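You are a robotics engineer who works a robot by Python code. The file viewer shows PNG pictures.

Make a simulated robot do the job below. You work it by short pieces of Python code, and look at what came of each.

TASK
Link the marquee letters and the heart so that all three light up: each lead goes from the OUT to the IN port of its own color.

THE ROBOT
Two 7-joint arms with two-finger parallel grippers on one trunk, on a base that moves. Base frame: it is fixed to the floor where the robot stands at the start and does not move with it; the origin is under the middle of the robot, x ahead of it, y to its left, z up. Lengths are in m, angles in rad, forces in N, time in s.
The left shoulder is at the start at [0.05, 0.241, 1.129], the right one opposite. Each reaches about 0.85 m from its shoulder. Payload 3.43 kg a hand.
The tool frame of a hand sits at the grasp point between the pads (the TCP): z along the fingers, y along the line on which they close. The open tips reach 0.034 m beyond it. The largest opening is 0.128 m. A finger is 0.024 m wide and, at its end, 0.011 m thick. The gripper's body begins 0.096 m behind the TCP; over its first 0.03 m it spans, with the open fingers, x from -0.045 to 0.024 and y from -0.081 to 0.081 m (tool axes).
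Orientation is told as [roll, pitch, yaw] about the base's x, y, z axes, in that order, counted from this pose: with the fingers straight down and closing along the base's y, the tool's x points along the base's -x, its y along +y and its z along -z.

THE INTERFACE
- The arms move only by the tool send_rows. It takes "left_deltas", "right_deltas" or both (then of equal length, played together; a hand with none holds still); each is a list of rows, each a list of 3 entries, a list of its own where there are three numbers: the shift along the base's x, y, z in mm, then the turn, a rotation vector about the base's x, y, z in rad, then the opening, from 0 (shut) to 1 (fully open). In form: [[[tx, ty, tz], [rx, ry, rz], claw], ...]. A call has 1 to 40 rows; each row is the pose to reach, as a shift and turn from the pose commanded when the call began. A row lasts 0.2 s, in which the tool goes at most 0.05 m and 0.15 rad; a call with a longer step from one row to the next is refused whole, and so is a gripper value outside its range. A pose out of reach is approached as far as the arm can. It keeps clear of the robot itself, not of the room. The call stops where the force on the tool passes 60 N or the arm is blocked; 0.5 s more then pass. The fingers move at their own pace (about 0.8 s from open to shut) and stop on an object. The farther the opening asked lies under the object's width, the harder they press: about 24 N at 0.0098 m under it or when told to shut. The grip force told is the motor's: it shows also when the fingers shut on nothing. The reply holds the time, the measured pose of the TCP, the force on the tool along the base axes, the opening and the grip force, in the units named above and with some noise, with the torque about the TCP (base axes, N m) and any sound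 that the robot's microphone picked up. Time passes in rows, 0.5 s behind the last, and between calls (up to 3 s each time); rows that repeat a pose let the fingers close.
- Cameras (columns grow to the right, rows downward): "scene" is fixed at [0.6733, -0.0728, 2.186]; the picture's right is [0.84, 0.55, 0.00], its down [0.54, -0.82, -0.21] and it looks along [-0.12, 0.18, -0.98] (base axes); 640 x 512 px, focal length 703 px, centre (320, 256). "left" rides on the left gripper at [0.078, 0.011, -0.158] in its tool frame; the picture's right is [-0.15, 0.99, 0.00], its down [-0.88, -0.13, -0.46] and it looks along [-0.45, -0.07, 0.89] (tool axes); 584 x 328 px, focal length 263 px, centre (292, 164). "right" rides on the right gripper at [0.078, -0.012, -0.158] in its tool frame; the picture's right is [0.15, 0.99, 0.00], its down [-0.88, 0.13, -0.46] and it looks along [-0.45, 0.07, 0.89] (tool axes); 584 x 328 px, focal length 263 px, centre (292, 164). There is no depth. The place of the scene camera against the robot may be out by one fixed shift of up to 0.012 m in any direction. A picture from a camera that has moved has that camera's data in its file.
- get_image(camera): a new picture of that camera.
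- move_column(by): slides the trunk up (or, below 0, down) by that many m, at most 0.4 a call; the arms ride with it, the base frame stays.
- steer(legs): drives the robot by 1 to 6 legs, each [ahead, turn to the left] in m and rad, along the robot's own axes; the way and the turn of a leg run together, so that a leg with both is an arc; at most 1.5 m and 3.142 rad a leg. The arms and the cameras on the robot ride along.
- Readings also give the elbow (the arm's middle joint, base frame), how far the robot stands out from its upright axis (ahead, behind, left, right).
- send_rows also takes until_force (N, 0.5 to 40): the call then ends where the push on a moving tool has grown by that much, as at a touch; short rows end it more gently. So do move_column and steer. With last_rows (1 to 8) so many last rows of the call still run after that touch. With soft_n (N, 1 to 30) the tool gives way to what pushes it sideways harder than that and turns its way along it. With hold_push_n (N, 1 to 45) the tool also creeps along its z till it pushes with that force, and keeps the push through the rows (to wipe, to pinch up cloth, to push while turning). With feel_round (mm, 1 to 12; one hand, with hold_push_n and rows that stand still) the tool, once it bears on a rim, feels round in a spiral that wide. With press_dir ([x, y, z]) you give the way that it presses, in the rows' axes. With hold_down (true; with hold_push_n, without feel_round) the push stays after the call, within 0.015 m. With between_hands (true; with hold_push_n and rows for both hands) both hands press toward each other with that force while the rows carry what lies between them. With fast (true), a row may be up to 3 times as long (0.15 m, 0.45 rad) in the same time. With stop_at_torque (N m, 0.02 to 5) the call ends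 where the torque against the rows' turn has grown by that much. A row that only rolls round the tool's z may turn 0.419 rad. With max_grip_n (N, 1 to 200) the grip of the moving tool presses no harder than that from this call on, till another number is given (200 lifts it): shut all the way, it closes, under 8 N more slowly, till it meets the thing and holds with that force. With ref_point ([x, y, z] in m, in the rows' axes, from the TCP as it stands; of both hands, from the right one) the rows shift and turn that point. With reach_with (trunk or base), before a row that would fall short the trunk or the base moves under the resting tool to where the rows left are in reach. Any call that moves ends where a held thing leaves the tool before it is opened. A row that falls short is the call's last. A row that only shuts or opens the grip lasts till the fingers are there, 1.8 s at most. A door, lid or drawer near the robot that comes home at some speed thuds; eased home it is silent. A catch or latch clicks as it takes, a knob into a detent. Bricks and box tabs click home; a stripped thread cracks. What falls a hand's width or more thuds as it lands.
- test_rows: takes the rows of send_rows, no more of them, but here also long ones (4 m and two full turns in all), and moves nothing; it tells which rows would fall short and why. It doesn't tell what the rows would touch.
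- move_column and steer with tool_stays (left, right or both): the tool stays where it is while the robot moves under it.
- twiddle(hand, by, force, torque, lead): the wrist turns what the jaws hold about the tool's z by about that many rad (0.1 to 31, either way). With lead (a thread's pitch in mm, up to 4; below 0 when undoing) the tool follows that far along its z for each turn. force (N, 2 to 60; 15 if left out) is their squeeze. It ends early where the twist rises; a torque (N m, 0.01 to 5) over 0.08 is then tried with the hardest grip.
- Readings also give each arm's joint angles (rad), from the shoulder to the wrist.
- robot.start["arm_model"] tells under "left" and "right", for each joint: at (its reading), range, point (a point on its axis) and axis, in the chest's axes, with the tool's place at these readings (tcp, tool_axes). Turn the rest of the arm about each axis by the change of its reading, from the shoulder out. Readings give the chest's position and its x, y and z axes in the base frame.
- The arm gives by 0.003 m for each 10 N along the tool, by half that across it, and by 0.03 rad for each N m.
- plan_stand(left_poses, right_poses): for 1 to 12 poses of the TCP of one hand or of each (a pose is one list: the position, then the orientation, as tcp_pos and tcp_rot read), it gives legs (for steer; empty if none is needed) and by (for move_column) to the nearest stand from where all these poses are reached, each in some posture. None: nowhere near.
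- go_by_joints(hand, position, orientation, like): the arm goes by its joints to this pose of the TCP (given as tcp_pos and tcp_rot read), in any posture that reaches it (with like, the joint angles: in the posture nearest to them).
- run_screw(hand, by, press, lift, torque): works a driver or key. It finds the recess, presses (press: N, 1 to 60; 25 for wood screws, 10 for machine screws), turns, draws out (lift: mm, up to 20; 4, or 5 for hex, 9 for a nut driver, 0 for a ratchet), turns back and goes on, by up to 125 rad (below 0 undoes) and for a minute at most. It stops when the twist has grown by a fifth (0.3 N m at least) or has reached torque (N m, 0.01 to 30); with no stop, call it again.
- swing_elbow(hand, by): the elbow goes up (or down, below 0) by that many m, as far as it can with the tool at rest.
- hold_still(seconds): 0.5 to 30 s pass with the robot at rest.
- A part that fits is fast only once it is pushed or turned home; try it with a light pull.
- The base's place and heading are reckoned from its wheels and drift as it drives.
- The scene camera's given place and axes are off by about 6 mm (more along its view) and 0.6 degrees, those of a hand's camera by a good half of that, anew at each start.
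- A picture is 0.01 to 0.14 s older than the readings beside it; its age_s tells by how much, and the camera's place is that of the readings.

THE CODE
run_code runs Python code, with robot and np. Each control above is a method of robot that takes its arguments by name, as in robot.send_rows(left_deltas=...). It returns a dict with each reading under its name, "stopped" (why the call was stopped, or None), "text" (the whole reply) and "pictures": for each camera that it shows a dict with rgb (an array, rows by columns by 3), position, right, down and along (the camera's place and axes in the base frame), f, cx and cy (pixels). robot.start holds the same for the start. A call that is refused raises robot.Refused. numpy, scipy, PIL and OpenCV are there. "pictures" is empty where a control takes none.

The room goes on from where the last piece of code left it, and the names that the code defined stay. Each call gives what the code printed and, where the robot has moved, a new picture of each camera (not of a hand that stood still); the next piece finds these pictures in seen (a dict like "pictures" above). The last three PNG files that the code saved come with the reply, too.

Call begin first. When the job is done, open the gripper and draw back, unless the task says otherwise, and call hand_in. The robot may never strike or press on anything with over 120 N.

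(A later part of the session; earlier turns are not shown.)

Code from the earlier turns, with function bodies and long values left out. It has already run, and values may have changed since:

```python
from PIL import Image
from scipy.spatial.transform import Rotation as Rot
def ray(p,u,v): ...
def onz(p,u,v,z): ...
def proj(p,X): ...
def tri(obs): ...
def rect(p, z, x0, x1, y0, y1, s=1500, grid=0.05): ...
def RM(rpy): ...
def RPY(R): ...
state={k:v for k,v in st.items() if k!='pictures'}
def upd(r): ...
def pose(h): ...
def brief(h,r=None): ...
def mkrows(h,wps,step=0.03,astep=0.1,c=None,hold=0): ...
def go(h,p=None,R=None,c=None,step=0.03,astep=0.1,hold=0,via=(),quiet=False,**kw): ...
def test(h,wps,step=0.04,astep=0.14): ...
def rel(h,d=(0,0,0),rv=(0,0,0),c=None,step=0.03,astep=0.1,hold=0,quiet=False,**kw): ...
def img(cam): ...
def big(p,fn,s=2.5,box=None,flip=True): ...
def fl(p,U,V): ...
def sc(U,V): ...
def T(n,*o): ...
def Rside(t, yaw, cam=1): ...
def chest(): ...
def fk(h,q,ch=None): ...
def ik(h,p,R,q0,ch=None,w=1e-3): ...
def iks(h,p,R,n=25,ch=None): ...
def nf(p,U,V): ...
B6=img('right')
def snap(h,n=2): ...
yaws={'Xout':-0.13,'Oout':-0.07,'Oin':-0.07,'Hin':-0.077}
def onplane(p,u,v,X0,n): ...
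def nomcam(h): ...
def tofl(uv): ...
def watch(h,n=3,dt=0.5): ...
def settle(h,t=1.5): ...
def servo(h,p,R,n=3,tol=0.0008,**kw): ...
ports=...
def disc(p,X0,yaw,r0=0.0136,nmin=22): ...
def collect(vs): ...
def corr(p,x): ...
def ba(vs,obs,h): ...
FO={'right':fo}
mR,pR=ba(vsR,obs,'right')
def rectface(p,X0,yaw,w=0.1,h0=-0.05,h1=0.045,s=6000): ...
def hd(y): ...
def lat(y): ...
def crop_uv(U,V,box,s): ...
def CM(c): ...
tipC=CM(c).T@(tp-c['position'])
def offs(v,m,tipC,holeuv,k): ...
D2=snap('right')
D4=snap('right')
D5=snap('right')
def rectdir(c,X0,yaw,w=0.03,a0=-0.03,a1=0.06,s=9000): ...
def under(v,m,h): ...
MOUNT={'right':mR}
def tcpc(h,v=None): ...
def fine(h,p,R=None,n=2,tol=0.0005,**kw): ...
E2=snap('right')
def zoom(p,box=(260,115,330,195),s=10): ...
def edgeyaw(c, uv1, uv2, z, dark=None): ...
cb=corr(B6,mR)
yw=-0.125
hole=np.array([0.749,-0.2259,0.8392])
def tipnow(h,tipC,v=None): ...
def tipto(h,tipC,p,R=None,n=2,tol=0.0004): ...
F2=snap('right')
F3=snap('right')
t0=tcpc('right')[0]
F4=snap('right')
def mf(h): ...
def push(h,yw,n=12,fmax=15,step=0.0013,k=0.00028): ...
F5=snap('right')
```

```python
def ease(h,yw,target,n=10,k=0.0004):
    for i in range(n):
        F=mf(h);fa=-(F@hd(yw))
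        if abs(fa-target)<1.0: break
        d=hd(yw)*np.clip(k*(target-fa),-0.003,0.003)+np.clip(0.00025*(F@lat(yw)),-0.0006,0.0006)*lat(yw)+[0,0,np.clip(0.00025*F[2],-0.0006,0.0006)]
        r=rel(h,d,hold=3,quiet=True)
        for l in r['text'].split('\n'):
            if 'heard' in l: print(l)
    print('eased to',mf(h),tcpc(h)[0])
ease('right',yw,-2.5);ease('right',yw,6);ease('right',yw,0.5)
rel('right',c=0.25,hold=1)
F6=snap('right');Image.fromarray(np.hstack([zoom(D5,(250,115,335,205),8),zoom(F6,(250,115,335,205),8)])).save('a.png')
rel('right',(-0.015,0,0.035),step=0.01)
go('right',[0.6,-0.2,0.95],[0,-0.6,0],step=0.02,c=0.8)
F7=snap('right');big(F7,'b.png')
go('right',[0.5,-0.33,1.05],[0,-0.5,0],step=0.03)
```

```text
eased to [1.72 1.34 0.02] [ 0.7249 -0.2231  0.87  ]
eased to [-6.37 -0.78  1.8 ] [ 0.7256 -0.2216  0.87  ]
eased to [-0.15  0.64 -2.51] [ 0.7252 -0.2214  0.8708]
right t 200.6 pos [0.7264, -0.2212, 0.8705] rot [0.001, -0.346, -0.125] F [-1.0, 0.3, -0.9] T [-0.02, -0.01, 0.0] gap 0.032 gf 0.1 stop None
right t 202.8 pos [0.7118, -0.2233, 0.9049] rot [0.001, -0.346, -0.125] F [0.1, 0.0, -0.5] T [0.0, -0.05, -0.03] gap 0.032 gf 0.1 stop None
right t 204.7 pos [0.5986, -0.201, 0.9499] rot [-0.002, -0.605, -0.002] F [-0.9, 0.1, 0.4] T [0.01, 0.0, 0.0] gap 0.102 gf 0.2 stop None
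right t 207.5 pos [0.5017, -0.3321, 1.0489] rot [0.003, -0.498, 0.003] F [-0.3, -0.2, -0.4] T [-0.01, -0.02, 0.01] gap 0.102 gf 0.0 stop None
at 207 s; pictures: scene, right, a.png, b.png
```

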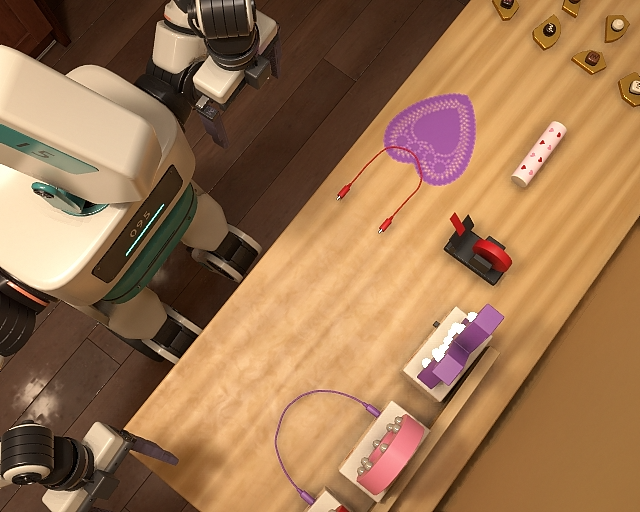

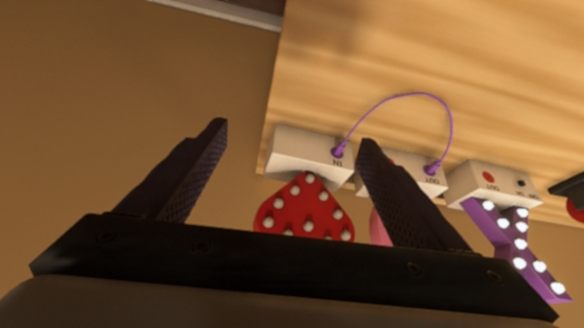

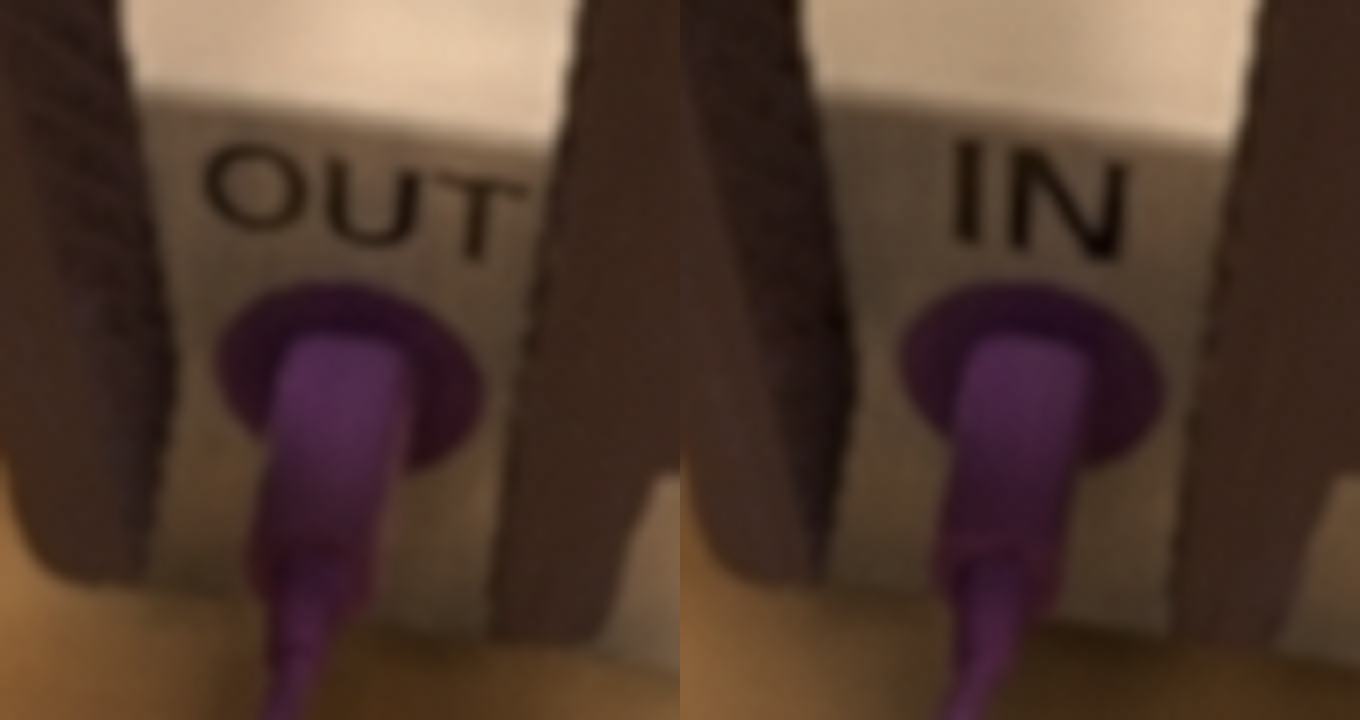

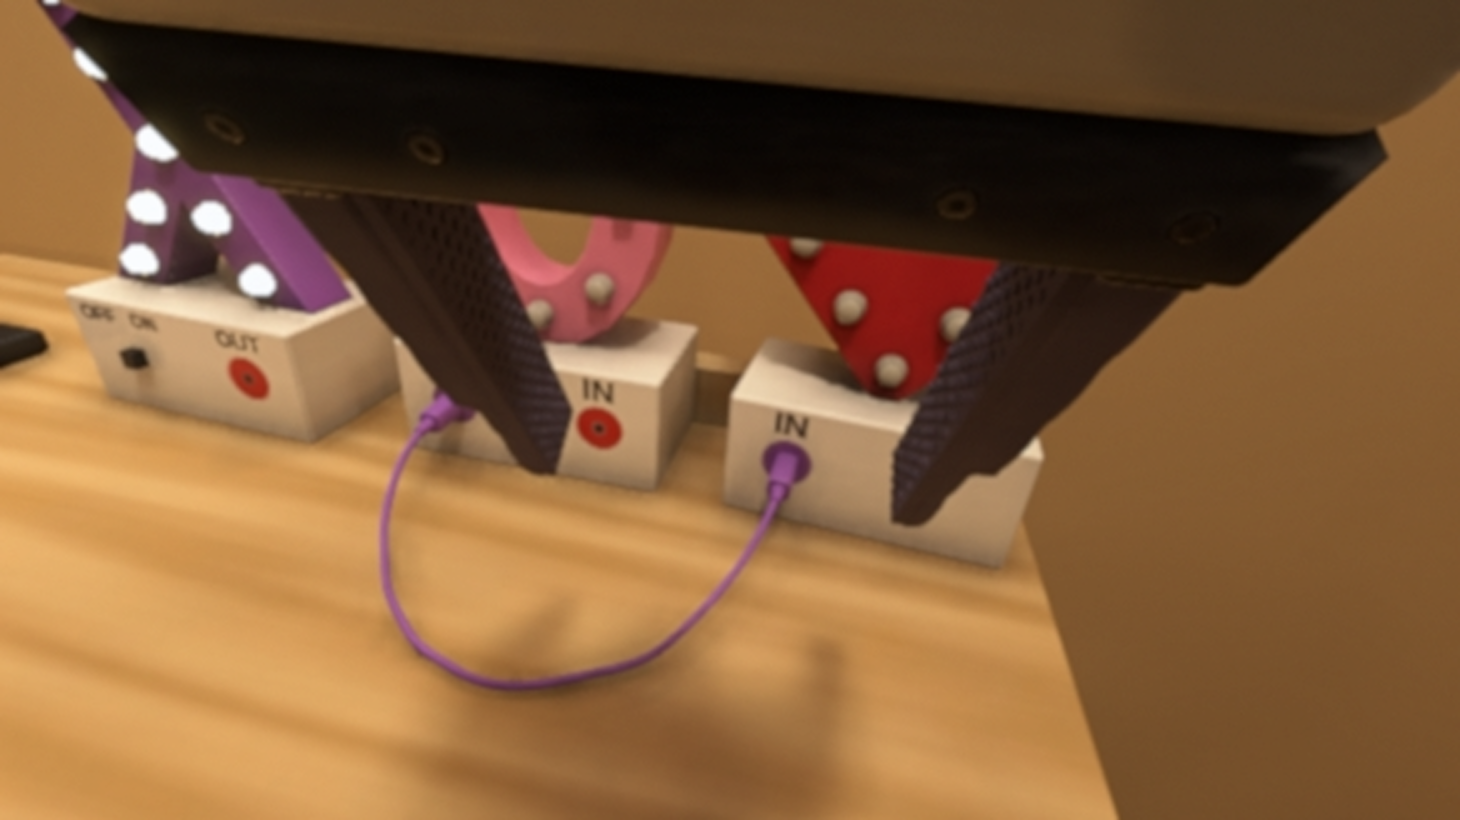

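```python
W=[([0.45,0.25,1.1],[0,-0.4,0]),([0.63,0.12,0.93],[0,-0.6,0]),([0.66,-0.05,0.93],[0,-0.4,-0.1]),([0.55,0.25,0.95],[0,-0.35,-0.8]),([0.478,0.33,0.89],[0,-0.35,-1.7]),([0.478,0.33,0.837],[0,-0.35,-1.7])]
r=robot.test_rows(left_deltas=mkrows('left',W,0.1,0.3));print(r['text'])
W2=W+[([0.56,0.05,0.9],[0,-0.35,-1.2]),([0.69,-0.112,0.88],[0,-0.35,-0.08]),([0.74,-0.115,0.869],[0,-0.35,-0.08])]
r=robot.test_rows(left_deltas=mkrows('left',W2,0.1,0.3));print(r['text'])
q=np.array(state['left_joint angles'])
for p,R in W2:
    for t in range(1): q,e=ik('left',np.array(p),RM(R),q,w=2e-3)
    print(np.round(q,2),round(e,4),fk('left',q)[2][3])
```

```text
left hand would fall short: row 6, 7, 8, 9, 12, 13, 14, 15 (row 6: joint 1, 2 at its end (1 is at the shoulder); short by 0.088 m and 0.105 rad; another posture of the arm reaches the last pose; with reach_with the robot looks for a place from which the rows are in reach)
left hand would fall short: row 6, 7, 8, 9, 12, 13, 14, 15, 16, 17, 18, 19, 20, 21, 22, 23 (row 6: joint 1, 2 at its end (1 is at the shoulder); short by 0.088 m and 0.105 rad; another posture of the arm reaches the last pose; with reach_with the robot looks for a place from which the rows are in reach)
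[ 0.15  2.16  0.58  2.43 -0.99  1.32 -2.11] 0.0 [0.1807 0.4928 1.313 ]
[-1.13  2.55  1.08  2.15 -2.03  1.16 -1.46] 0.004 [0.437  0.3997 1.2352]
[-1.13  2.55  1.13  2.02 -1.76  0.77 -1.77] 0.1194 [0.4368 0.3993 1.2362]
[-1.13  1.87  1.23  2.22 -1.48  1.22 -2.98] 0.0051 [0.2954 0.5312 1.1717]
[-0.46  2.55 -0.45  2.1  -2.84 -0.61 -2.6 ] 0.0405 [0.3187 0.4222 1.3486]
[-0.63  2.55 -0.36  2.07 -2.84 -0.5  -2.59] 0.0228 [0.3554 0.4206 1.3239]
[-1.13  2.55  1.04  2.05 -1.43  0.8  -2.98] 0.0081 [0.4371 0.4    1.2345]
[-1.13  2.55  1.03  2.   -1.78  0.57 -1.75] 0.1882 [0.4371 0.4001 1.2343]
[-1.13  2.55  0.99  1.92 -1.77  0.51 -1.82] 0.2103 [0.4372 0.4004 1.2337]
at 207 s; pictures: scene
```

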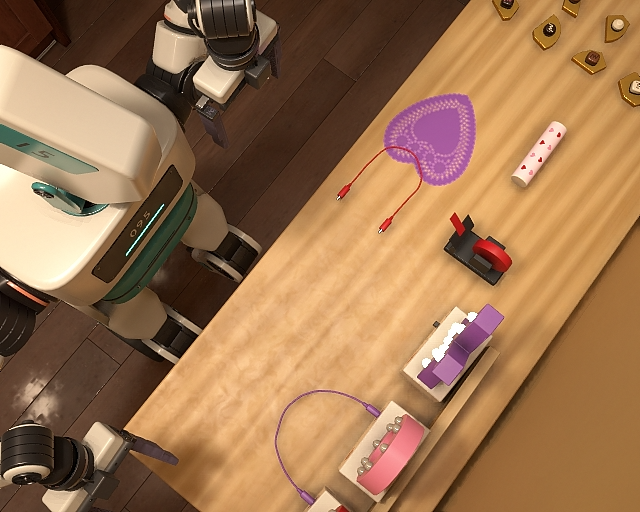

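```python
for p,R in[([0.478,0.33,0.837],[0,-0.35,-1.7]),([0.74,-0.115,0.869],[0,-0.35,-0.08]),([0.6,0.2,0.837],[0,-0.35,1.3]),([0.74,0.1,0.869],[0,-0.35,-0.13])]:
    print(p,R);iks('left',p,RM(R),n=20)
```

```text
[0.478, 0.33, 0.837] [0, -0.35, -1.7]
0.46 [ 0.55  1.49 -0.75  2.06 -1.4   1.3   1.92] elbow [0.226 0.549 1.104]
0.46 [ 0.83  1.5  -1.04  2.06 -1.38  1.27  1.92] elbow [0.227 0.549 1.112]
0.46 [ 1.47  1.51 -1.71  2.06 -1.35  1.23  1.91] elbow [0.23  0.55  1.124]
0.46 [ 0.28  1.44 -0.45  2.06  1.71 -1.35 -1.21] elbow [0.223 0.548 1.089]
0.33 [-0.53  2.24 -0.12  2.06 -0.69  0.65  1.49] elbow [0.305 0.486 1.285]
0.26 [ 0.03  1.06  0.04  2.06  1.48 -1.74 -1.2 ] elbow [0.217 0.513 0.982]
0.2 [ 2.07 -0.2   2.34  2.06  1.3   1.15 -0.09] elbow [0.467 0.192 1.265]
0.07 [ 1.9  -0.33  2.16  2.06  1.43  1.35 -0.14] elbow [0.476 0.155 1.218]
[0.74, -0.115, 0.869] [0, -0.35, -0.08]
0.11 [ 1.4  -0.29 -1.37  0.71 -2.14  1.39 -2.21] elbow [0.478 0.131 1.086]
0.1 [ 1.58 -0.3  -1.79  0.71 -1.69  1.23 -2.15] elbow [0.481 0.131 1.129]
0.1 [ 1.38 -0.3  -1.32  0.71 -2.2   1.41 -2.23] elbow [0.477 0.13  1.08 ]
0.1 [ 1.37 -0.3  -1.29  0.71 -2.22  1.42 -2.23] elbow [0.476 0.129 1.078]
0.09 [ 1.34 -0.31 -1.23  0.71  0.84 -1.44  0.89] elbow [0.474 0.127 1.072]
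0.09 [ 1.33 -0.32 -1.18  0.71  0.8  -1.45  0.88] elbow [0.472 0.126 1.068]
0.08 [ 1.31 -0.32 -1.14  0.71  0.75 -1.47  0.86] elbow [0.471 0.124 1.064]
0.08 [ 1.66 -0.32 -2.    0.71 -1.46  1.14 -2.15] elbow [0.478 0.124 1.149]
[0.6, 0.2, 0.837] [0, -0.35, 1.3]
0.4 [ 1.61  0.56 -1.85  1.8  -1.79  1.6  -0.58] elbow [0.464 0.389 1.136]
0.34 [ 1.54  0.58 -1.76  1.8   1.3  -1.66  2.54] elbow [0.462 0.393 1.119]
0.08 [ 1.21  0.57 -1.34  1.8  -2.09  1.93 -0.71] elbow [0.447 0.392 1.038]
0.07 [ 1.2   0.57 -1.33  1.8  -2.1   1.94 -0.72] elbow [0.446 0.391 1.036]
0.02 [ 1.13  0.55 -1.25  1.8  -2.16  1.99 -0.75] elbow [0.442 0.387 1.02 ]
0.02 [ 1.13  0.56 -1.25  1.8   0.99 -1.99  2.39] elbow [0.442 0.387 1.02 ]
[0.74, 0.1, 0.869] [0, -0.35, -0.13]
0.63 [ 1.72  0.39 -1.93  1.42 -1.68  1.08 -2.18] elbow [0.483 0.341 1.168]
0.62 [ 1.39  0.42 -1.42  1.42 -2.01  1.39 -2.27] elbow [0.478 0.35  1.08 ]
0.52 [ 1.27  0.4  -1.24  1.42 -2.13  1.49 -2.32] elbow [0.473 0.343 1.05 ]
0.48 [ 1.23  0.38 -1.18  1.42  0.96 -1.52  0.79] elbow [0.471 0.339 1.039]
0.43 [ 1.16  0.35 -1.07  1.42  0.88 -1.58  0.75] elbow [0.467 0.331 1.021]
0.29 [ 1.    0.24 -0.79  1.42  0.64 -1.72  0.61] elbow [0.455 0.3   0.978]
0.28 [ 0.99  0.23 -0.77  1.42  0.63 -1.73  0.6 ] elbow [0.454 0.297 0.975]
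0.24 [ 0.94  0.18 -0.68  1.42  0.53 -1.77  0.53] elbow [0.449 0.282 0.962]
at 207 s; pictures: none, as the robot has not moved
```

```python
pt=np.array([0.47,0.33,1.13]);rt=[0,-0.35,-0.5]
q,e=ik('left',pt,RM(rt),np.array([1.8,1.2,-1.6,2.1,1.5,-1.4,0.0]));print(q,e)
try:
    r=upd(robot.go_by_joints(hand='left',position=pt.tolist(),orientation=rt,like=q.tolist()));brief('left');print(state['left_joint angles'],state['left_elbow'])
    r=robot.test_rows(left_deltas=mkrows('left',W2[1:],0.1,0.3));print(r['text'])
except robot.Refused as ex: print('refused',ex)
```

```text
[ 2.1497  1.4378 -1.3156  2.1358  2.022  -1.8671  0.3451] 4.586099252408119e-06
left t 213.3 pos [0.4685, 0.3298, 1.1298] rot [-0.003, -0.354, -0.505] F [0.1, -0.3, 0.3] T [0.0, -0.01, -0.03] gap 0.128 gf 0.1 stop None
[1.904, 1.447, -1.07, 2.159, 2.004, -1.874, 0.353] [0.242, 0.5501, 1.167]
every row is in reach
at 213 s; pictures: scene, left
```

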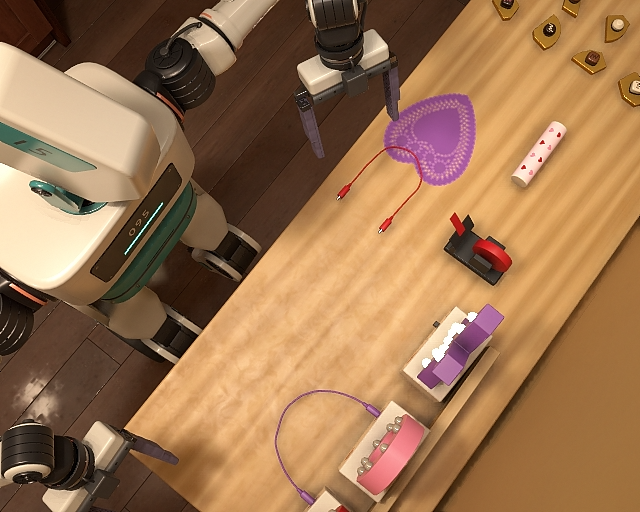

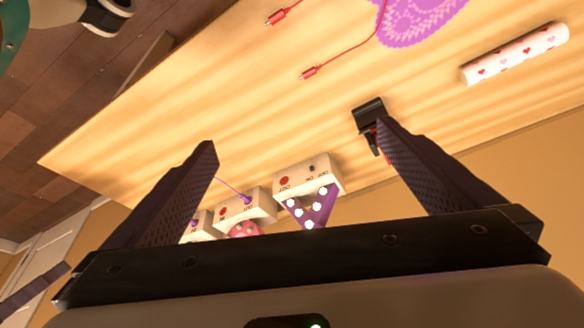

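```python
vL=[]
for p,R in[([0.60,0.13,0.95],[0,-0.6,0]),([0.68,0.095,0.89],[0,-0.4,-0.13]),([0.62,0.06,0.89],[0,-0.75,-0.35]),([0.64,0.0,0.93],[-0.2,-0.5,0.15]),([0.68,-0.10,0.905],[0,-0.35,-0.08])]:
    go('left',p,R);vL.append(snap('left'))
big(vL[1],'a.png');big(vL[4],'b.png');big(vL[2],'c.png')
print(state['left_joint angles'],state['left_elbow'])
```

```text
left t 215.8 pos [0.6026, 0.1324, 0.9526] rot [0.003, -0.598, 0.004] F [-0.5, 0.1, -0.2] T [-0.02, 0.0, 0.0] gap 0.128 gf 0.0 stop None
left t 218.0 pos [0.6785, 0.0904, 0.8898] rot [0.003, -0.392, -0.126] F [0.0, -0.5, 0.5] T [-0.03, 0.0, 0.01] gap 0.128 gf 0.1 stop None
left t 220.4 pos [0.6206, 0.0622, 0.8879] rot [-0.004, -0.757, -0.347] F [-0.5, -0.2, 0.0] T [0.0, -0.03, -0.02] gap 0.128 gf 0.1 stop None
left t 222.8 pos [0.6394, -0.0013, 0.9272] rot [-0.198, -0.496, 0.148] F [-0.3, 0.5, 0.0] T [-0.03, -0.02, 0.0] gap 0.128 gf 0.1 stop None
left t 225.0 pos [0.6791, -0.1015, 0.906] rot [0.006, -0.345, -0.082] F [0.9, -0.4, 0.9] T [0.0, 0.04, 0.02] gap 0.128 gf 0.0 stop None
[1.464, -0.113, -1.459, 1.175, 1.1, -1.52, 1.199] [0.4973, 0.1868, 1.1125]
at 226 s; pictures: scene, left, a.png, b.png, c.png
```

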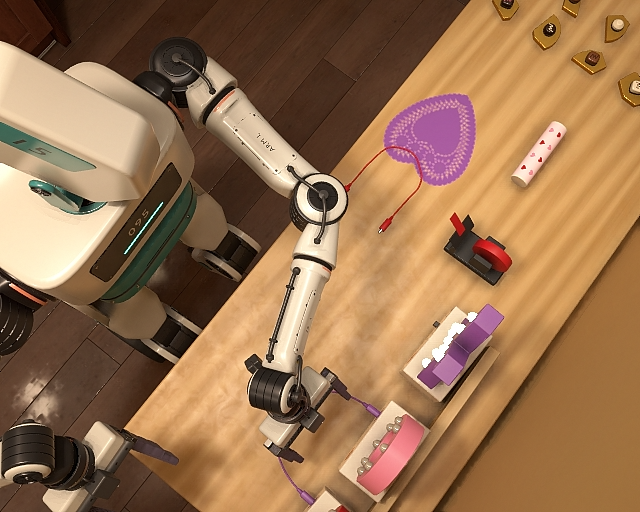

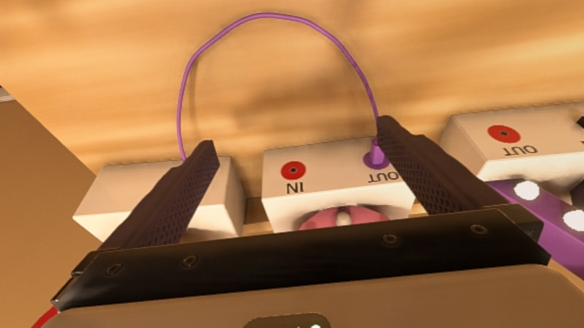

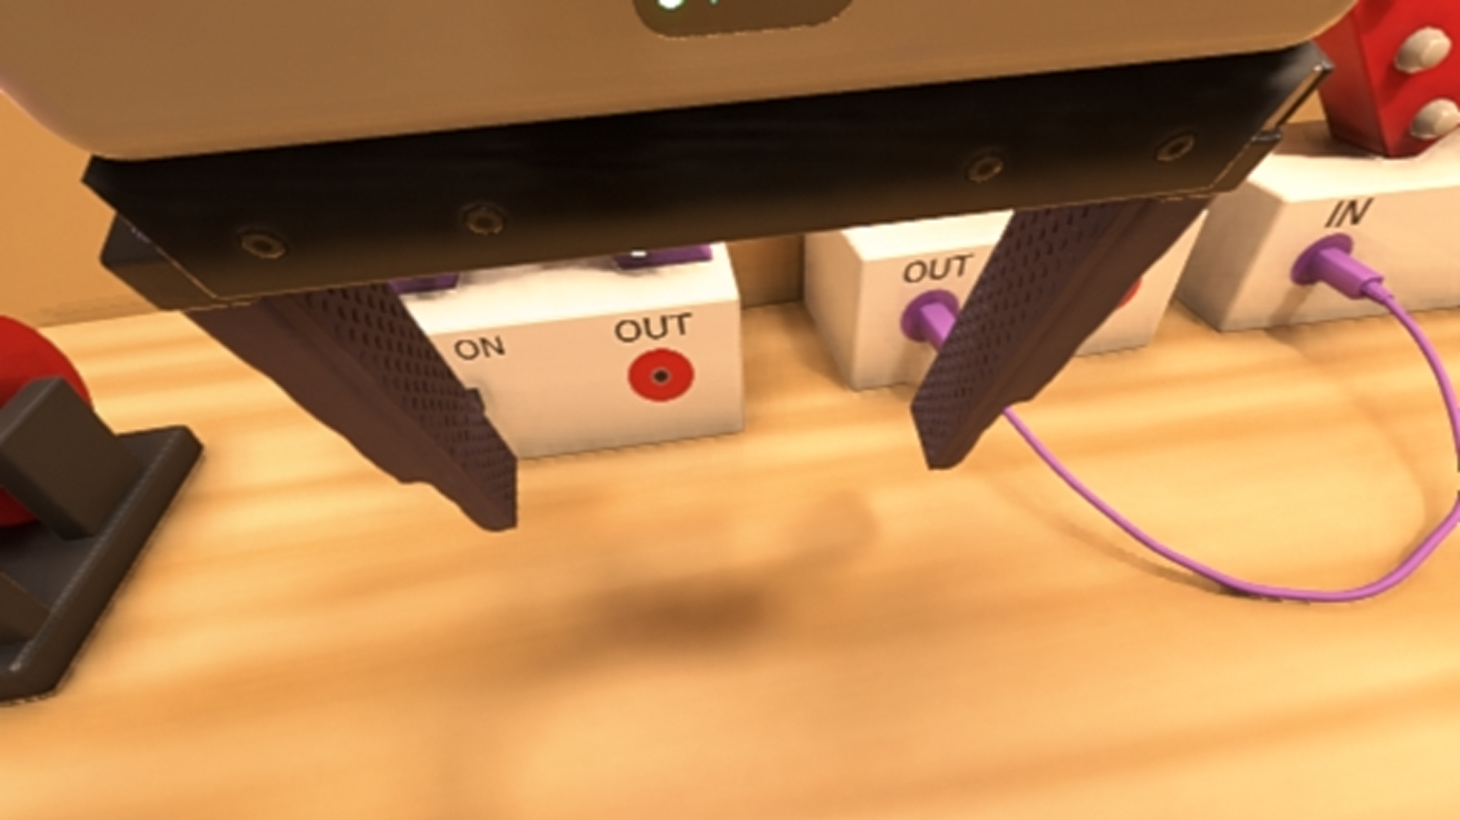

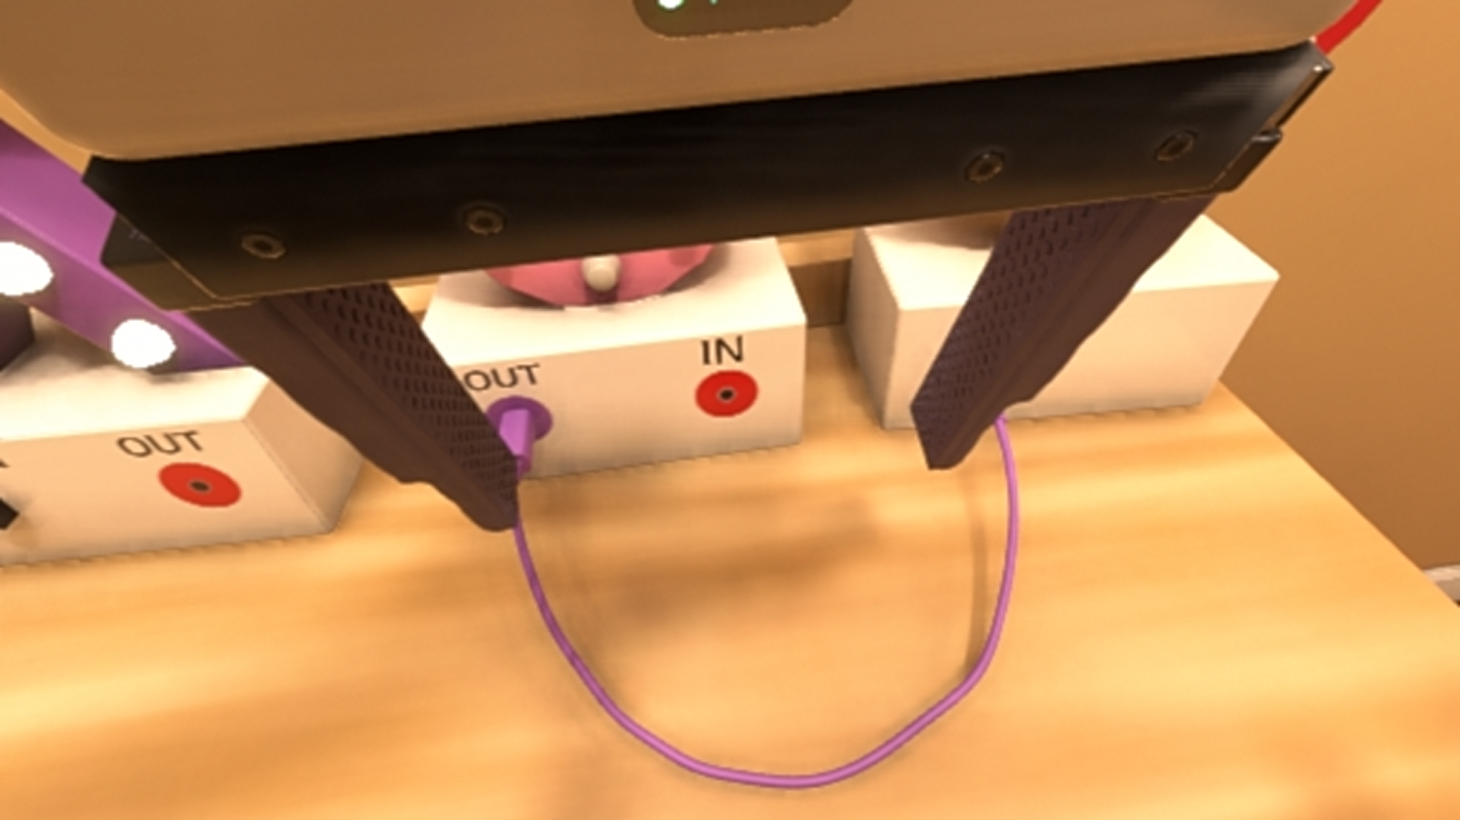

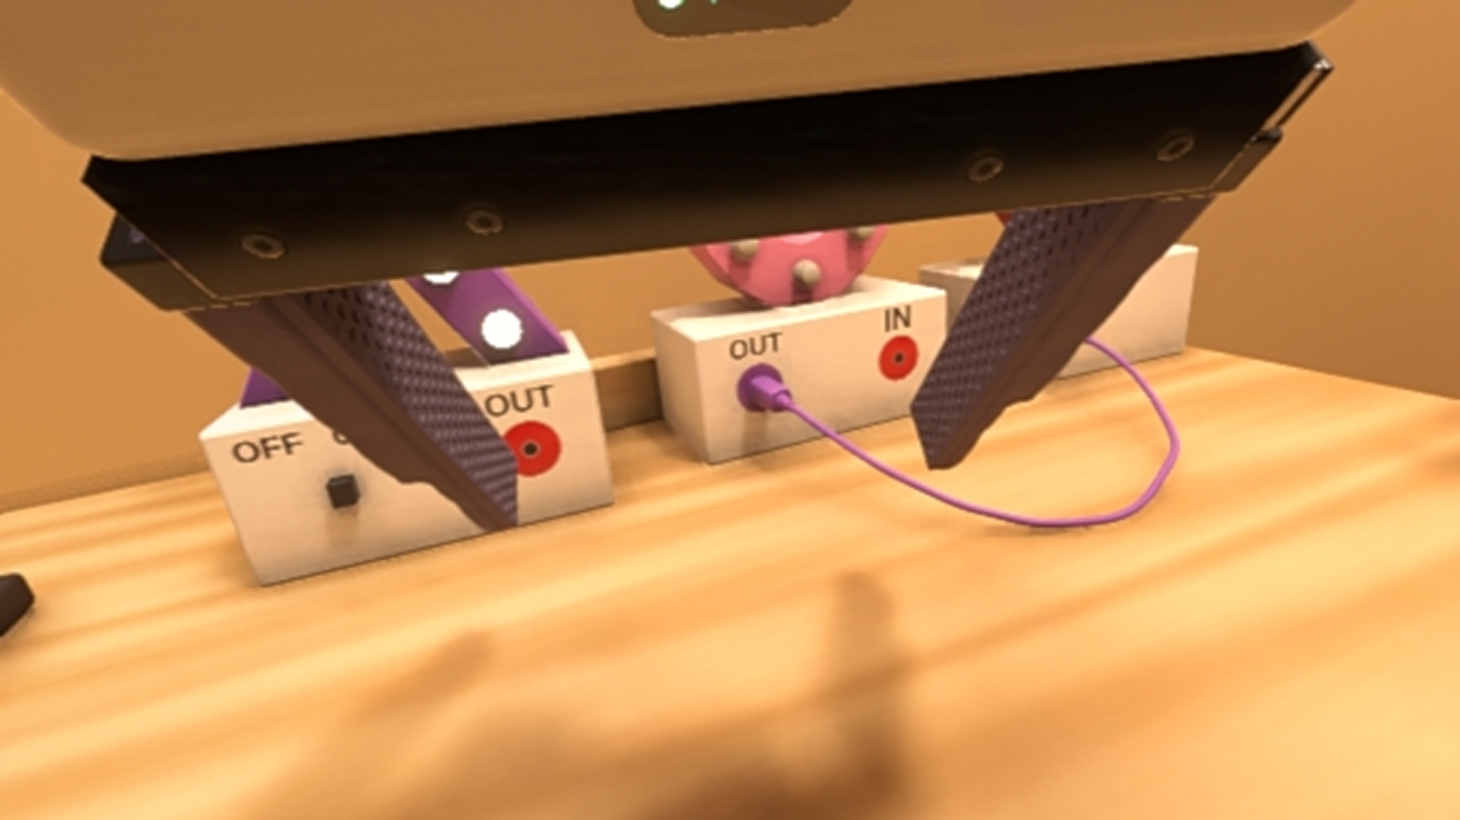

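```python
FO['left']=[(1,1,.128,517,527),(-1,1,.128,517,459),(1,-1,.128,930,468),(-1,-1,.128,911,408)]
allports=dict(ports);ports={k:allports[k] for k in('Xout','Oin')};yaws['Oin']=-0.077
obs=collect(vL);print([(o[0],o[1],round(o[3]*1e3,2)) for o in obs])
for v in vL: print(v['R'].T@(v['position']-v['tcp']),v['R'].T@v['along'],v['R'].T@v['right'])
mL,pL=ba(vL,obs,'left');MOUNT['left']=mL
c=corr(vL[4],mL);edgeyaw(c,fl(0,470,366)[1:],fl(0,795,324)[1:],0.872)
c=corr(vL[1],mL);edgeyaw(c,fl(0,445,335)[1:],fl(0,728,303)[1:],0.872)
go('left',[0.49,0.33,0.90],[0,-0.35,-1.68],via=[([0.58,0.1,0.97],[0,-0.35,-0.5])],c=0.25)
G1=snap('left');big(G1,'a.png')
Image.fromarray(under(G1,mL,'left')).save('b.png')
```

```text
[(0, 'Xout', np.float64(13.38)), (0, 'Oin', np.float64(13.38)), (1, 'Xout', np.float64(13.28)), (2, 'Oin', np.float64(13.3)), (4, 'Xout', np.float64(13.15)), (4, 'Oin', np.float64(13.27))]
[ 0.078   0.0095 -0.1574] [-0.4528 -0.0654  0.8893] [-0.1464  0.9893 -0.0017]
[ 0.0786  0.0126 -0.1556] [-0.4517 -0.0659  0.8897] [-0.1467  0.9892 -0.0012]
[ 0.0785  0.0115 -0.1563] [-0.45   -0.0654  0.8906] [-0.1464  0.9892 -0.0012]
[ 0.077   0.012  -0.1573] [-0.4523 -0.0658  0.8894] [-0.1474  0.9891 -0.0017]
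[ 0.0753  0.0116 -0.1574] [-0.4513 -0.065   0.8899] [-0.1458  0.9893 -0.0016]
mount [-0.0015  0.0004 -0.0028  0.002   0.0008 -0.0039] +- [0.001  0.0012 0.0014 0.0053 0.0036 0.003 ] rms px 0.37563412144236313
Oin [ 0.7657 -0.1167  0.8382] [0.0012 0.0008 0.0015]
Xout [0.7682 0.0993 0.8386] [0.0015 0.0008 0.0014]
yaw -0.06312464092685112 ends [ 0.7679 -0.0173  0.872 ] [ 0.7621 -0.1464  0.872 ] rms 0.0013465105105453993
yaw -0.13154740793335232 ends [0.775  0.1766 0.872 ] [0.7613 0.07   0.872 ] rms 0.0022676455684774222
left t 230.6 pos [0.4929, 0.3336, 0.8978] rot [-0.001, -0.355, -1.678] F [-0.8, 0.0, 0.5] T [-0.01, 0.01, 0.01] gap 0.0326 gf 0.1 stop None
tcp by cam [0.4945 0.3324 0.8958] [-0.0031 -0.3521 -1.6756]
at 232 s; pictures: scene, left, a.png, b.png
```

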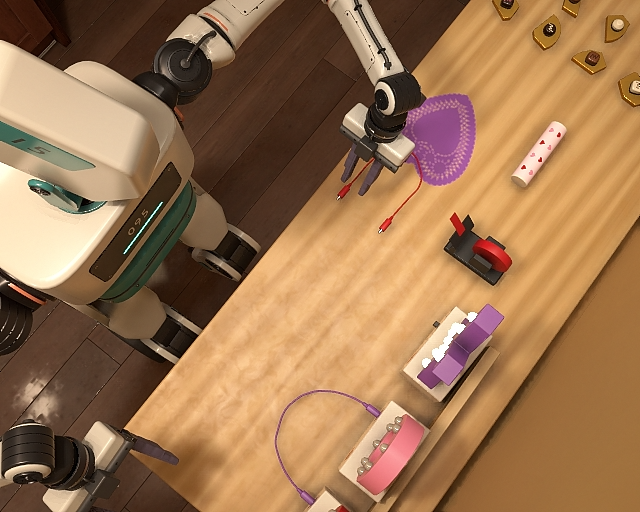

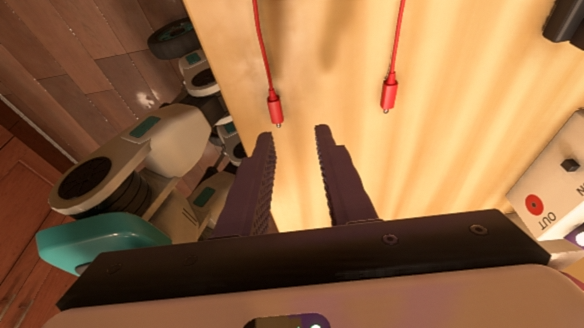

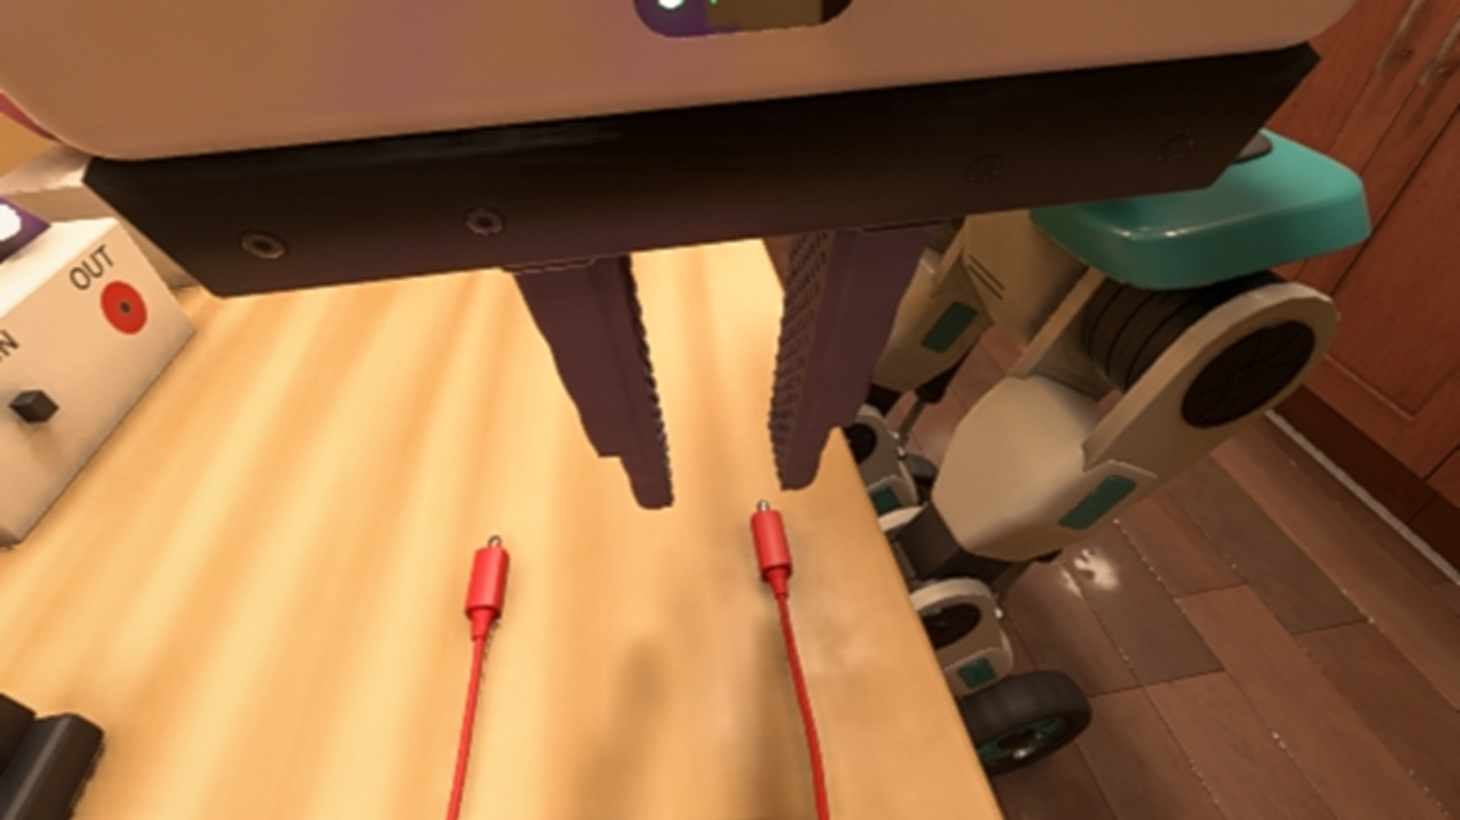

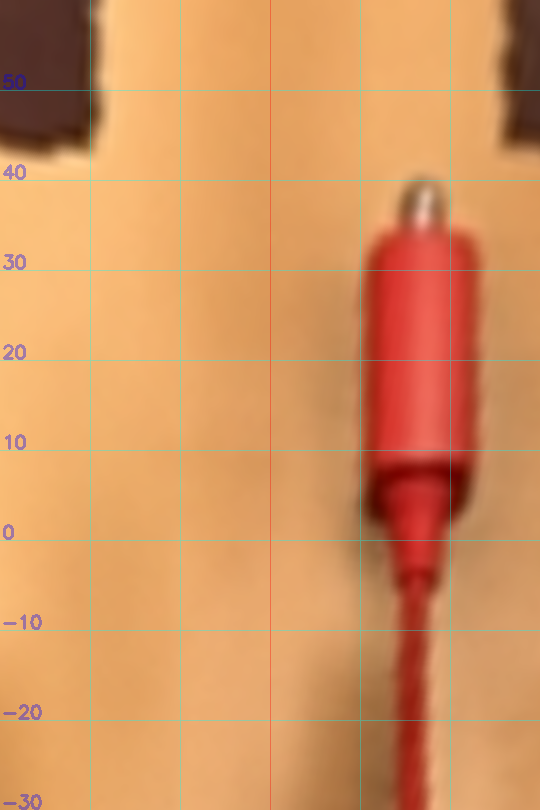

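```python
t,B=tcpc('left',G1);y3=RPY(B)[2]
g=t-lat(y3)*0.0165+hd(y3)*0.0045;y3-=0.015
fine('left',[g[0],g[1],0.850],[0,-0.35,y3],step=0.01)
G2=snap('left')
t,_=tcpc('left')
rel('left',(0,0,0.833-t[2]),step=0.0007,until_force=2.5);settle('left',0.7);print(tcpc('left')[0],mf('left'))
G3=snap('left')
Image.fromarray(np.hstack([under(E2,mR,'right'),under(G2,mL,'left'),under(G3,mL,'left')])).save('b.png')
```

```text
left at [0.476  0.3287 0.8503] [ 0.0024 -0.352  -1.6898] err mm [ 1.6  1.  -0.3] F [-0.2, 0.4, -0.7]
left t 241.4 pos [0.4762, 0.3288, 0.8363] rot [0.0, -0.351, -1.689] F [0.4, 0.0, 0.0] T [0.01, 0.01, 0.03] gap 0.0326 gf 0.1 stop stopped in row 24 (left hand): the force on the tool changed by as much as was asked; the commanded pose now lies on the row's line, as far along as the tool got
[0.4762 0.3288 0.8348] [ 0.1  -0.13 -0.33]
tcp by cam [ 0.568  -0.0936  0.837 ] [-0.0004 -0.3495 -1.0977]
tcp by cam [0.4761 0.3287 0.8504] [ 0.0025 -0.352  -1.6898]
tcp by cam [0.4762 0.3289 0.8348] [ 0.     -0.3521 -1.6882]
at 243 s; pictures: scene, left, b.png
```

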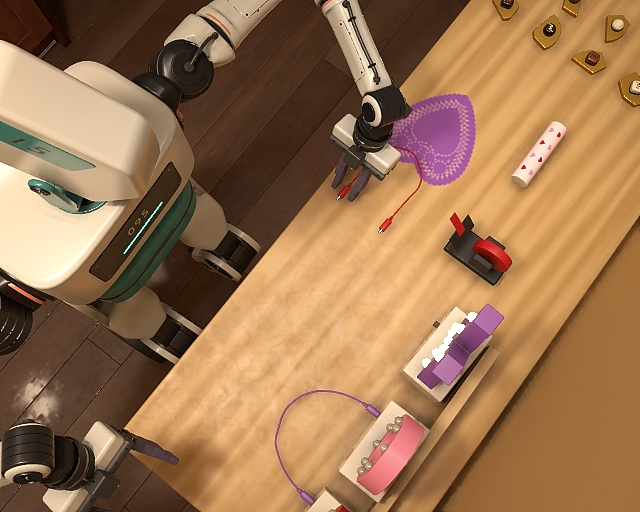

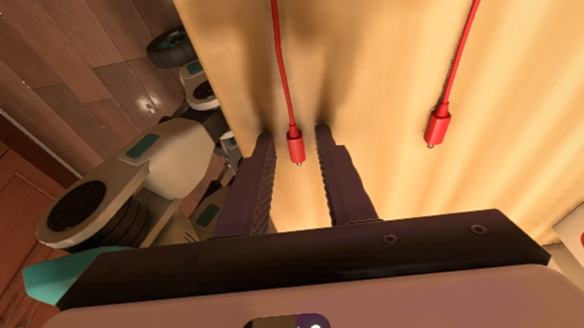

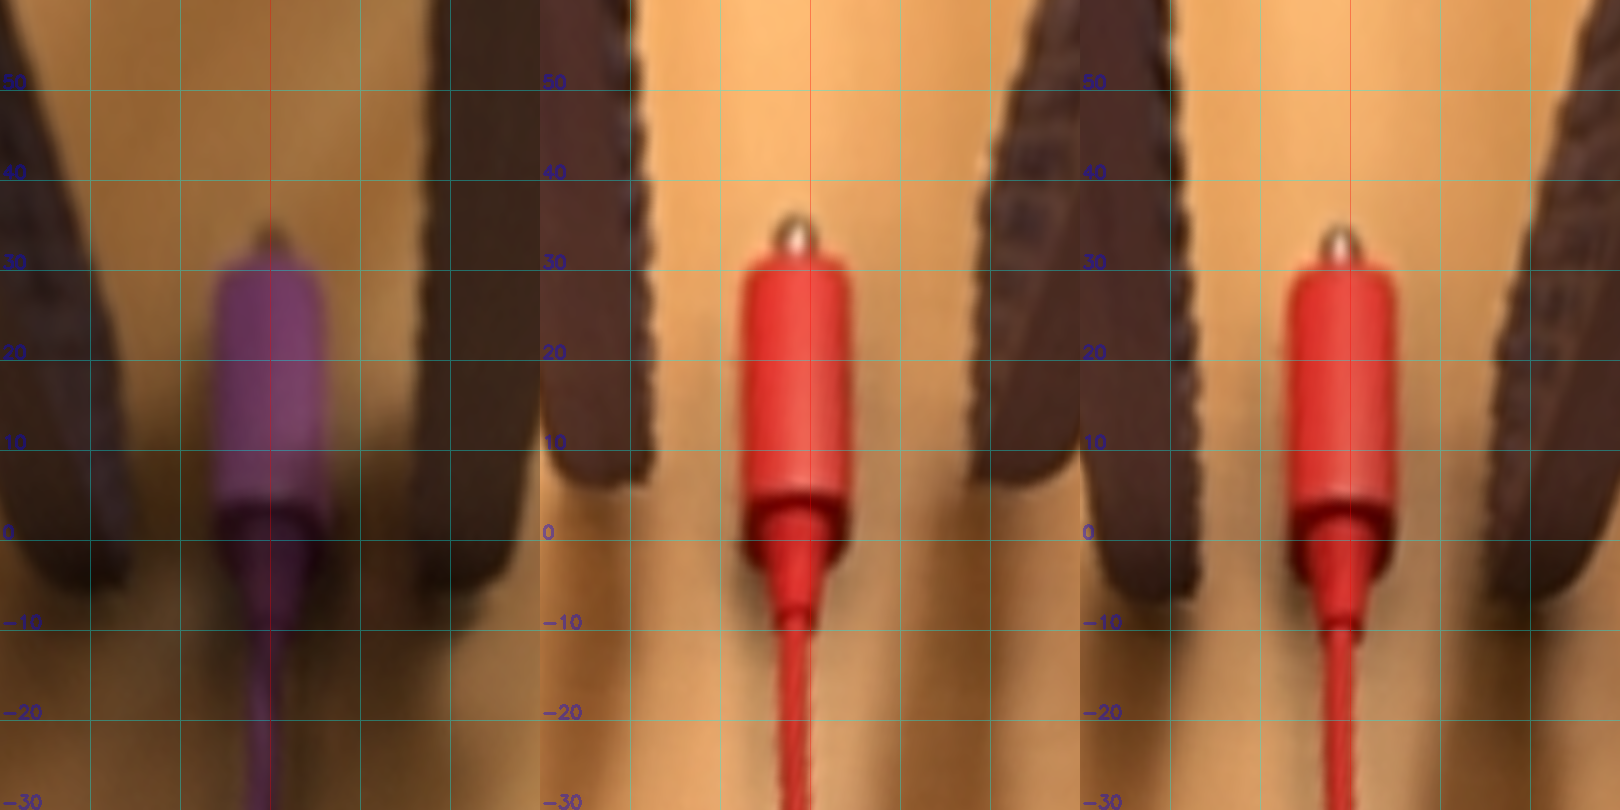

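```python
rel('left',lat(y3)*0.0008+[0,0,0.0006],quiet=True)
rel('left',c=0.08,hold=2);rel('left',c=0.0,hold=3)
G4=snap('left');zpickL=tcpc('left',G4)[0][2]
rel('left',(0,0,0.04),step=0.008)
G5=snap('left')
Image.fromarray(np.hstack([zoom(G4),zoom(G5)])).save('a.png')
go('left',[0.56,0.12,0.895],[0,-0.35,-1.25],step=0.012,astep=0.05)
```

```text
left t 244.6 pos [0.4758, 0.3286, 0.8369] rot [0.0, -0.351, -1.689] F [0.4, 0.1, -0.4] T [-0.01, 0.01, -0.01] gap 0.0124 gf 5.7 stop None
left t 246.0 pos [0.4759, 0.3287, 0.8369] rot [0.0, -0.351, -1.689] F [-0.1, -0.1, 0.0] T [0.02, 0.0, 0.02] gap 0.0119 gf 20.5 stop None
left t 248.5 pos [0.4768, 0.3284, 0.877] rot [0.0, -0.351, -1.687] F [0.1, 0.9, -0.4] T [0.01, 0.0, -0.04] gap 0.0119 gf 21.0 stop None
left t 253.6 pos [0.5588, 0.1192, 0.896] rot [0.001, -0.35, -1.249] F [0.4, 0.4, 0.2] T [0.08, 0.03, -0.01] gap 0.0119 gf 20.8 stop None
at 254 s; pictures: scene, left, a.png
```

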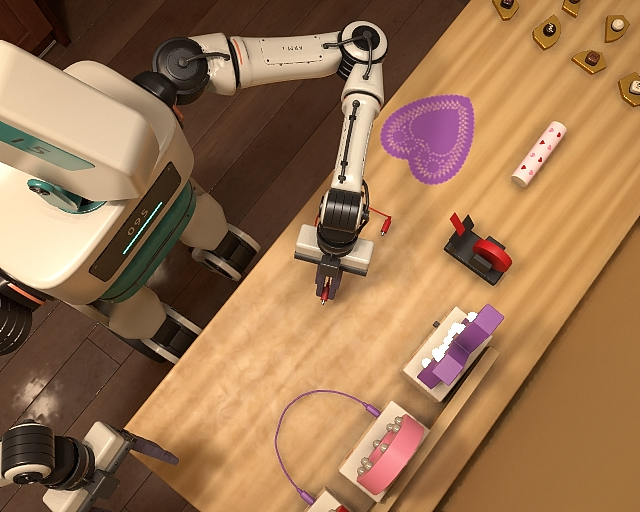

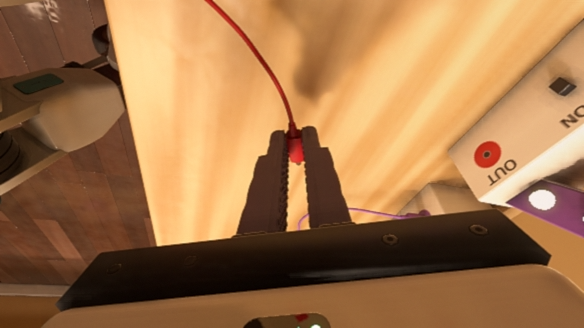

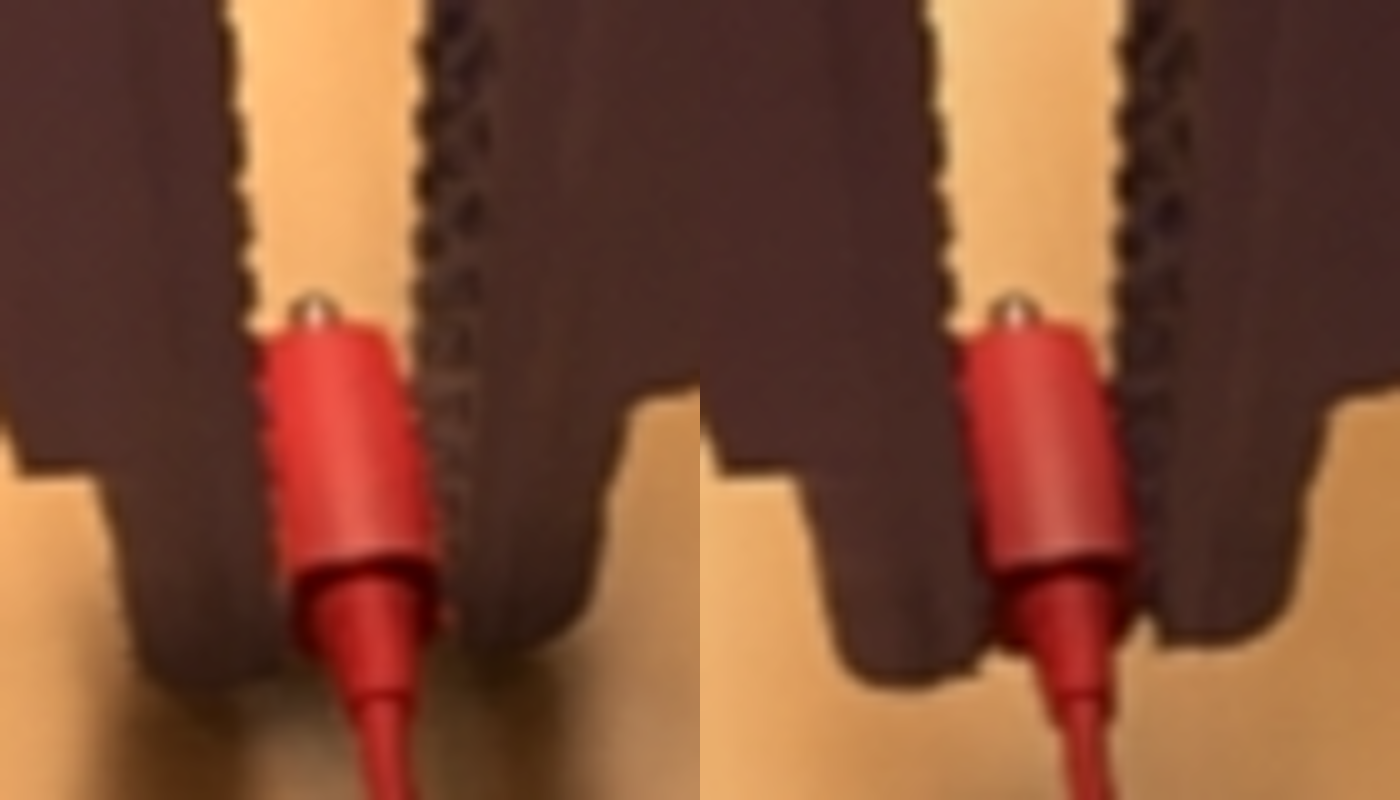

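```python
ports=dict(pL)
c=corr(G4,mL);tpL=onz(c,*crop_uv(315,296,(260,115,330,195),10),0.8068);tipCL=CM(c).T@(tpL-c['position']);print(tipCL,tpL-tcpc('left',G4)[0],zpickL)
yw=-0.075;yaws['Oin']=yw
tgt=ports['Oin']-hd(yw)*(0.0345+0.014);tgt[2]=zpickL+0.032
go('left',[0.69,-0.11,0.895],[0,-0.352,yw],step=0.01,astep=0.05,via=[([0.62,-0.02,0.905],[0,-0.35,-0.7])])
s1=img('scene');Image.fromarray(s1['rgb'][150:512,200:560]).resize((1080,1086),Image.BICUBIC).save('b.png')
fine('left',tgt,[0,-0.352,yw],step=0.006,n=1)
H1=snap('left');Image.fromarray(np.hstack([zoom(H1,(260,135,325,200),11)])).save('a.png')
```

```text
[0.0051 0.0007 0.2246] [-0.0042 -0.0354 -0.0285] 0.8352907754872827
left t 259.8 pos [0.6886, -0.1094, 0.8953] rot [0.0, -0.354, -0.081] F [-0.1, 1.1, 0.0] T [0.0, -0.02, 0.04] gap 0.0119 gf 21.0 stop None
left at [ 0.7178 -0.1128  0.8646] [ 0.0002 -0.3531 -0.0721] err mm [-0.5 -0.3  2.7] F [0.5, 0.8, -0.2]
at 264 s; pictures: scene, left, b.png, a.png
```

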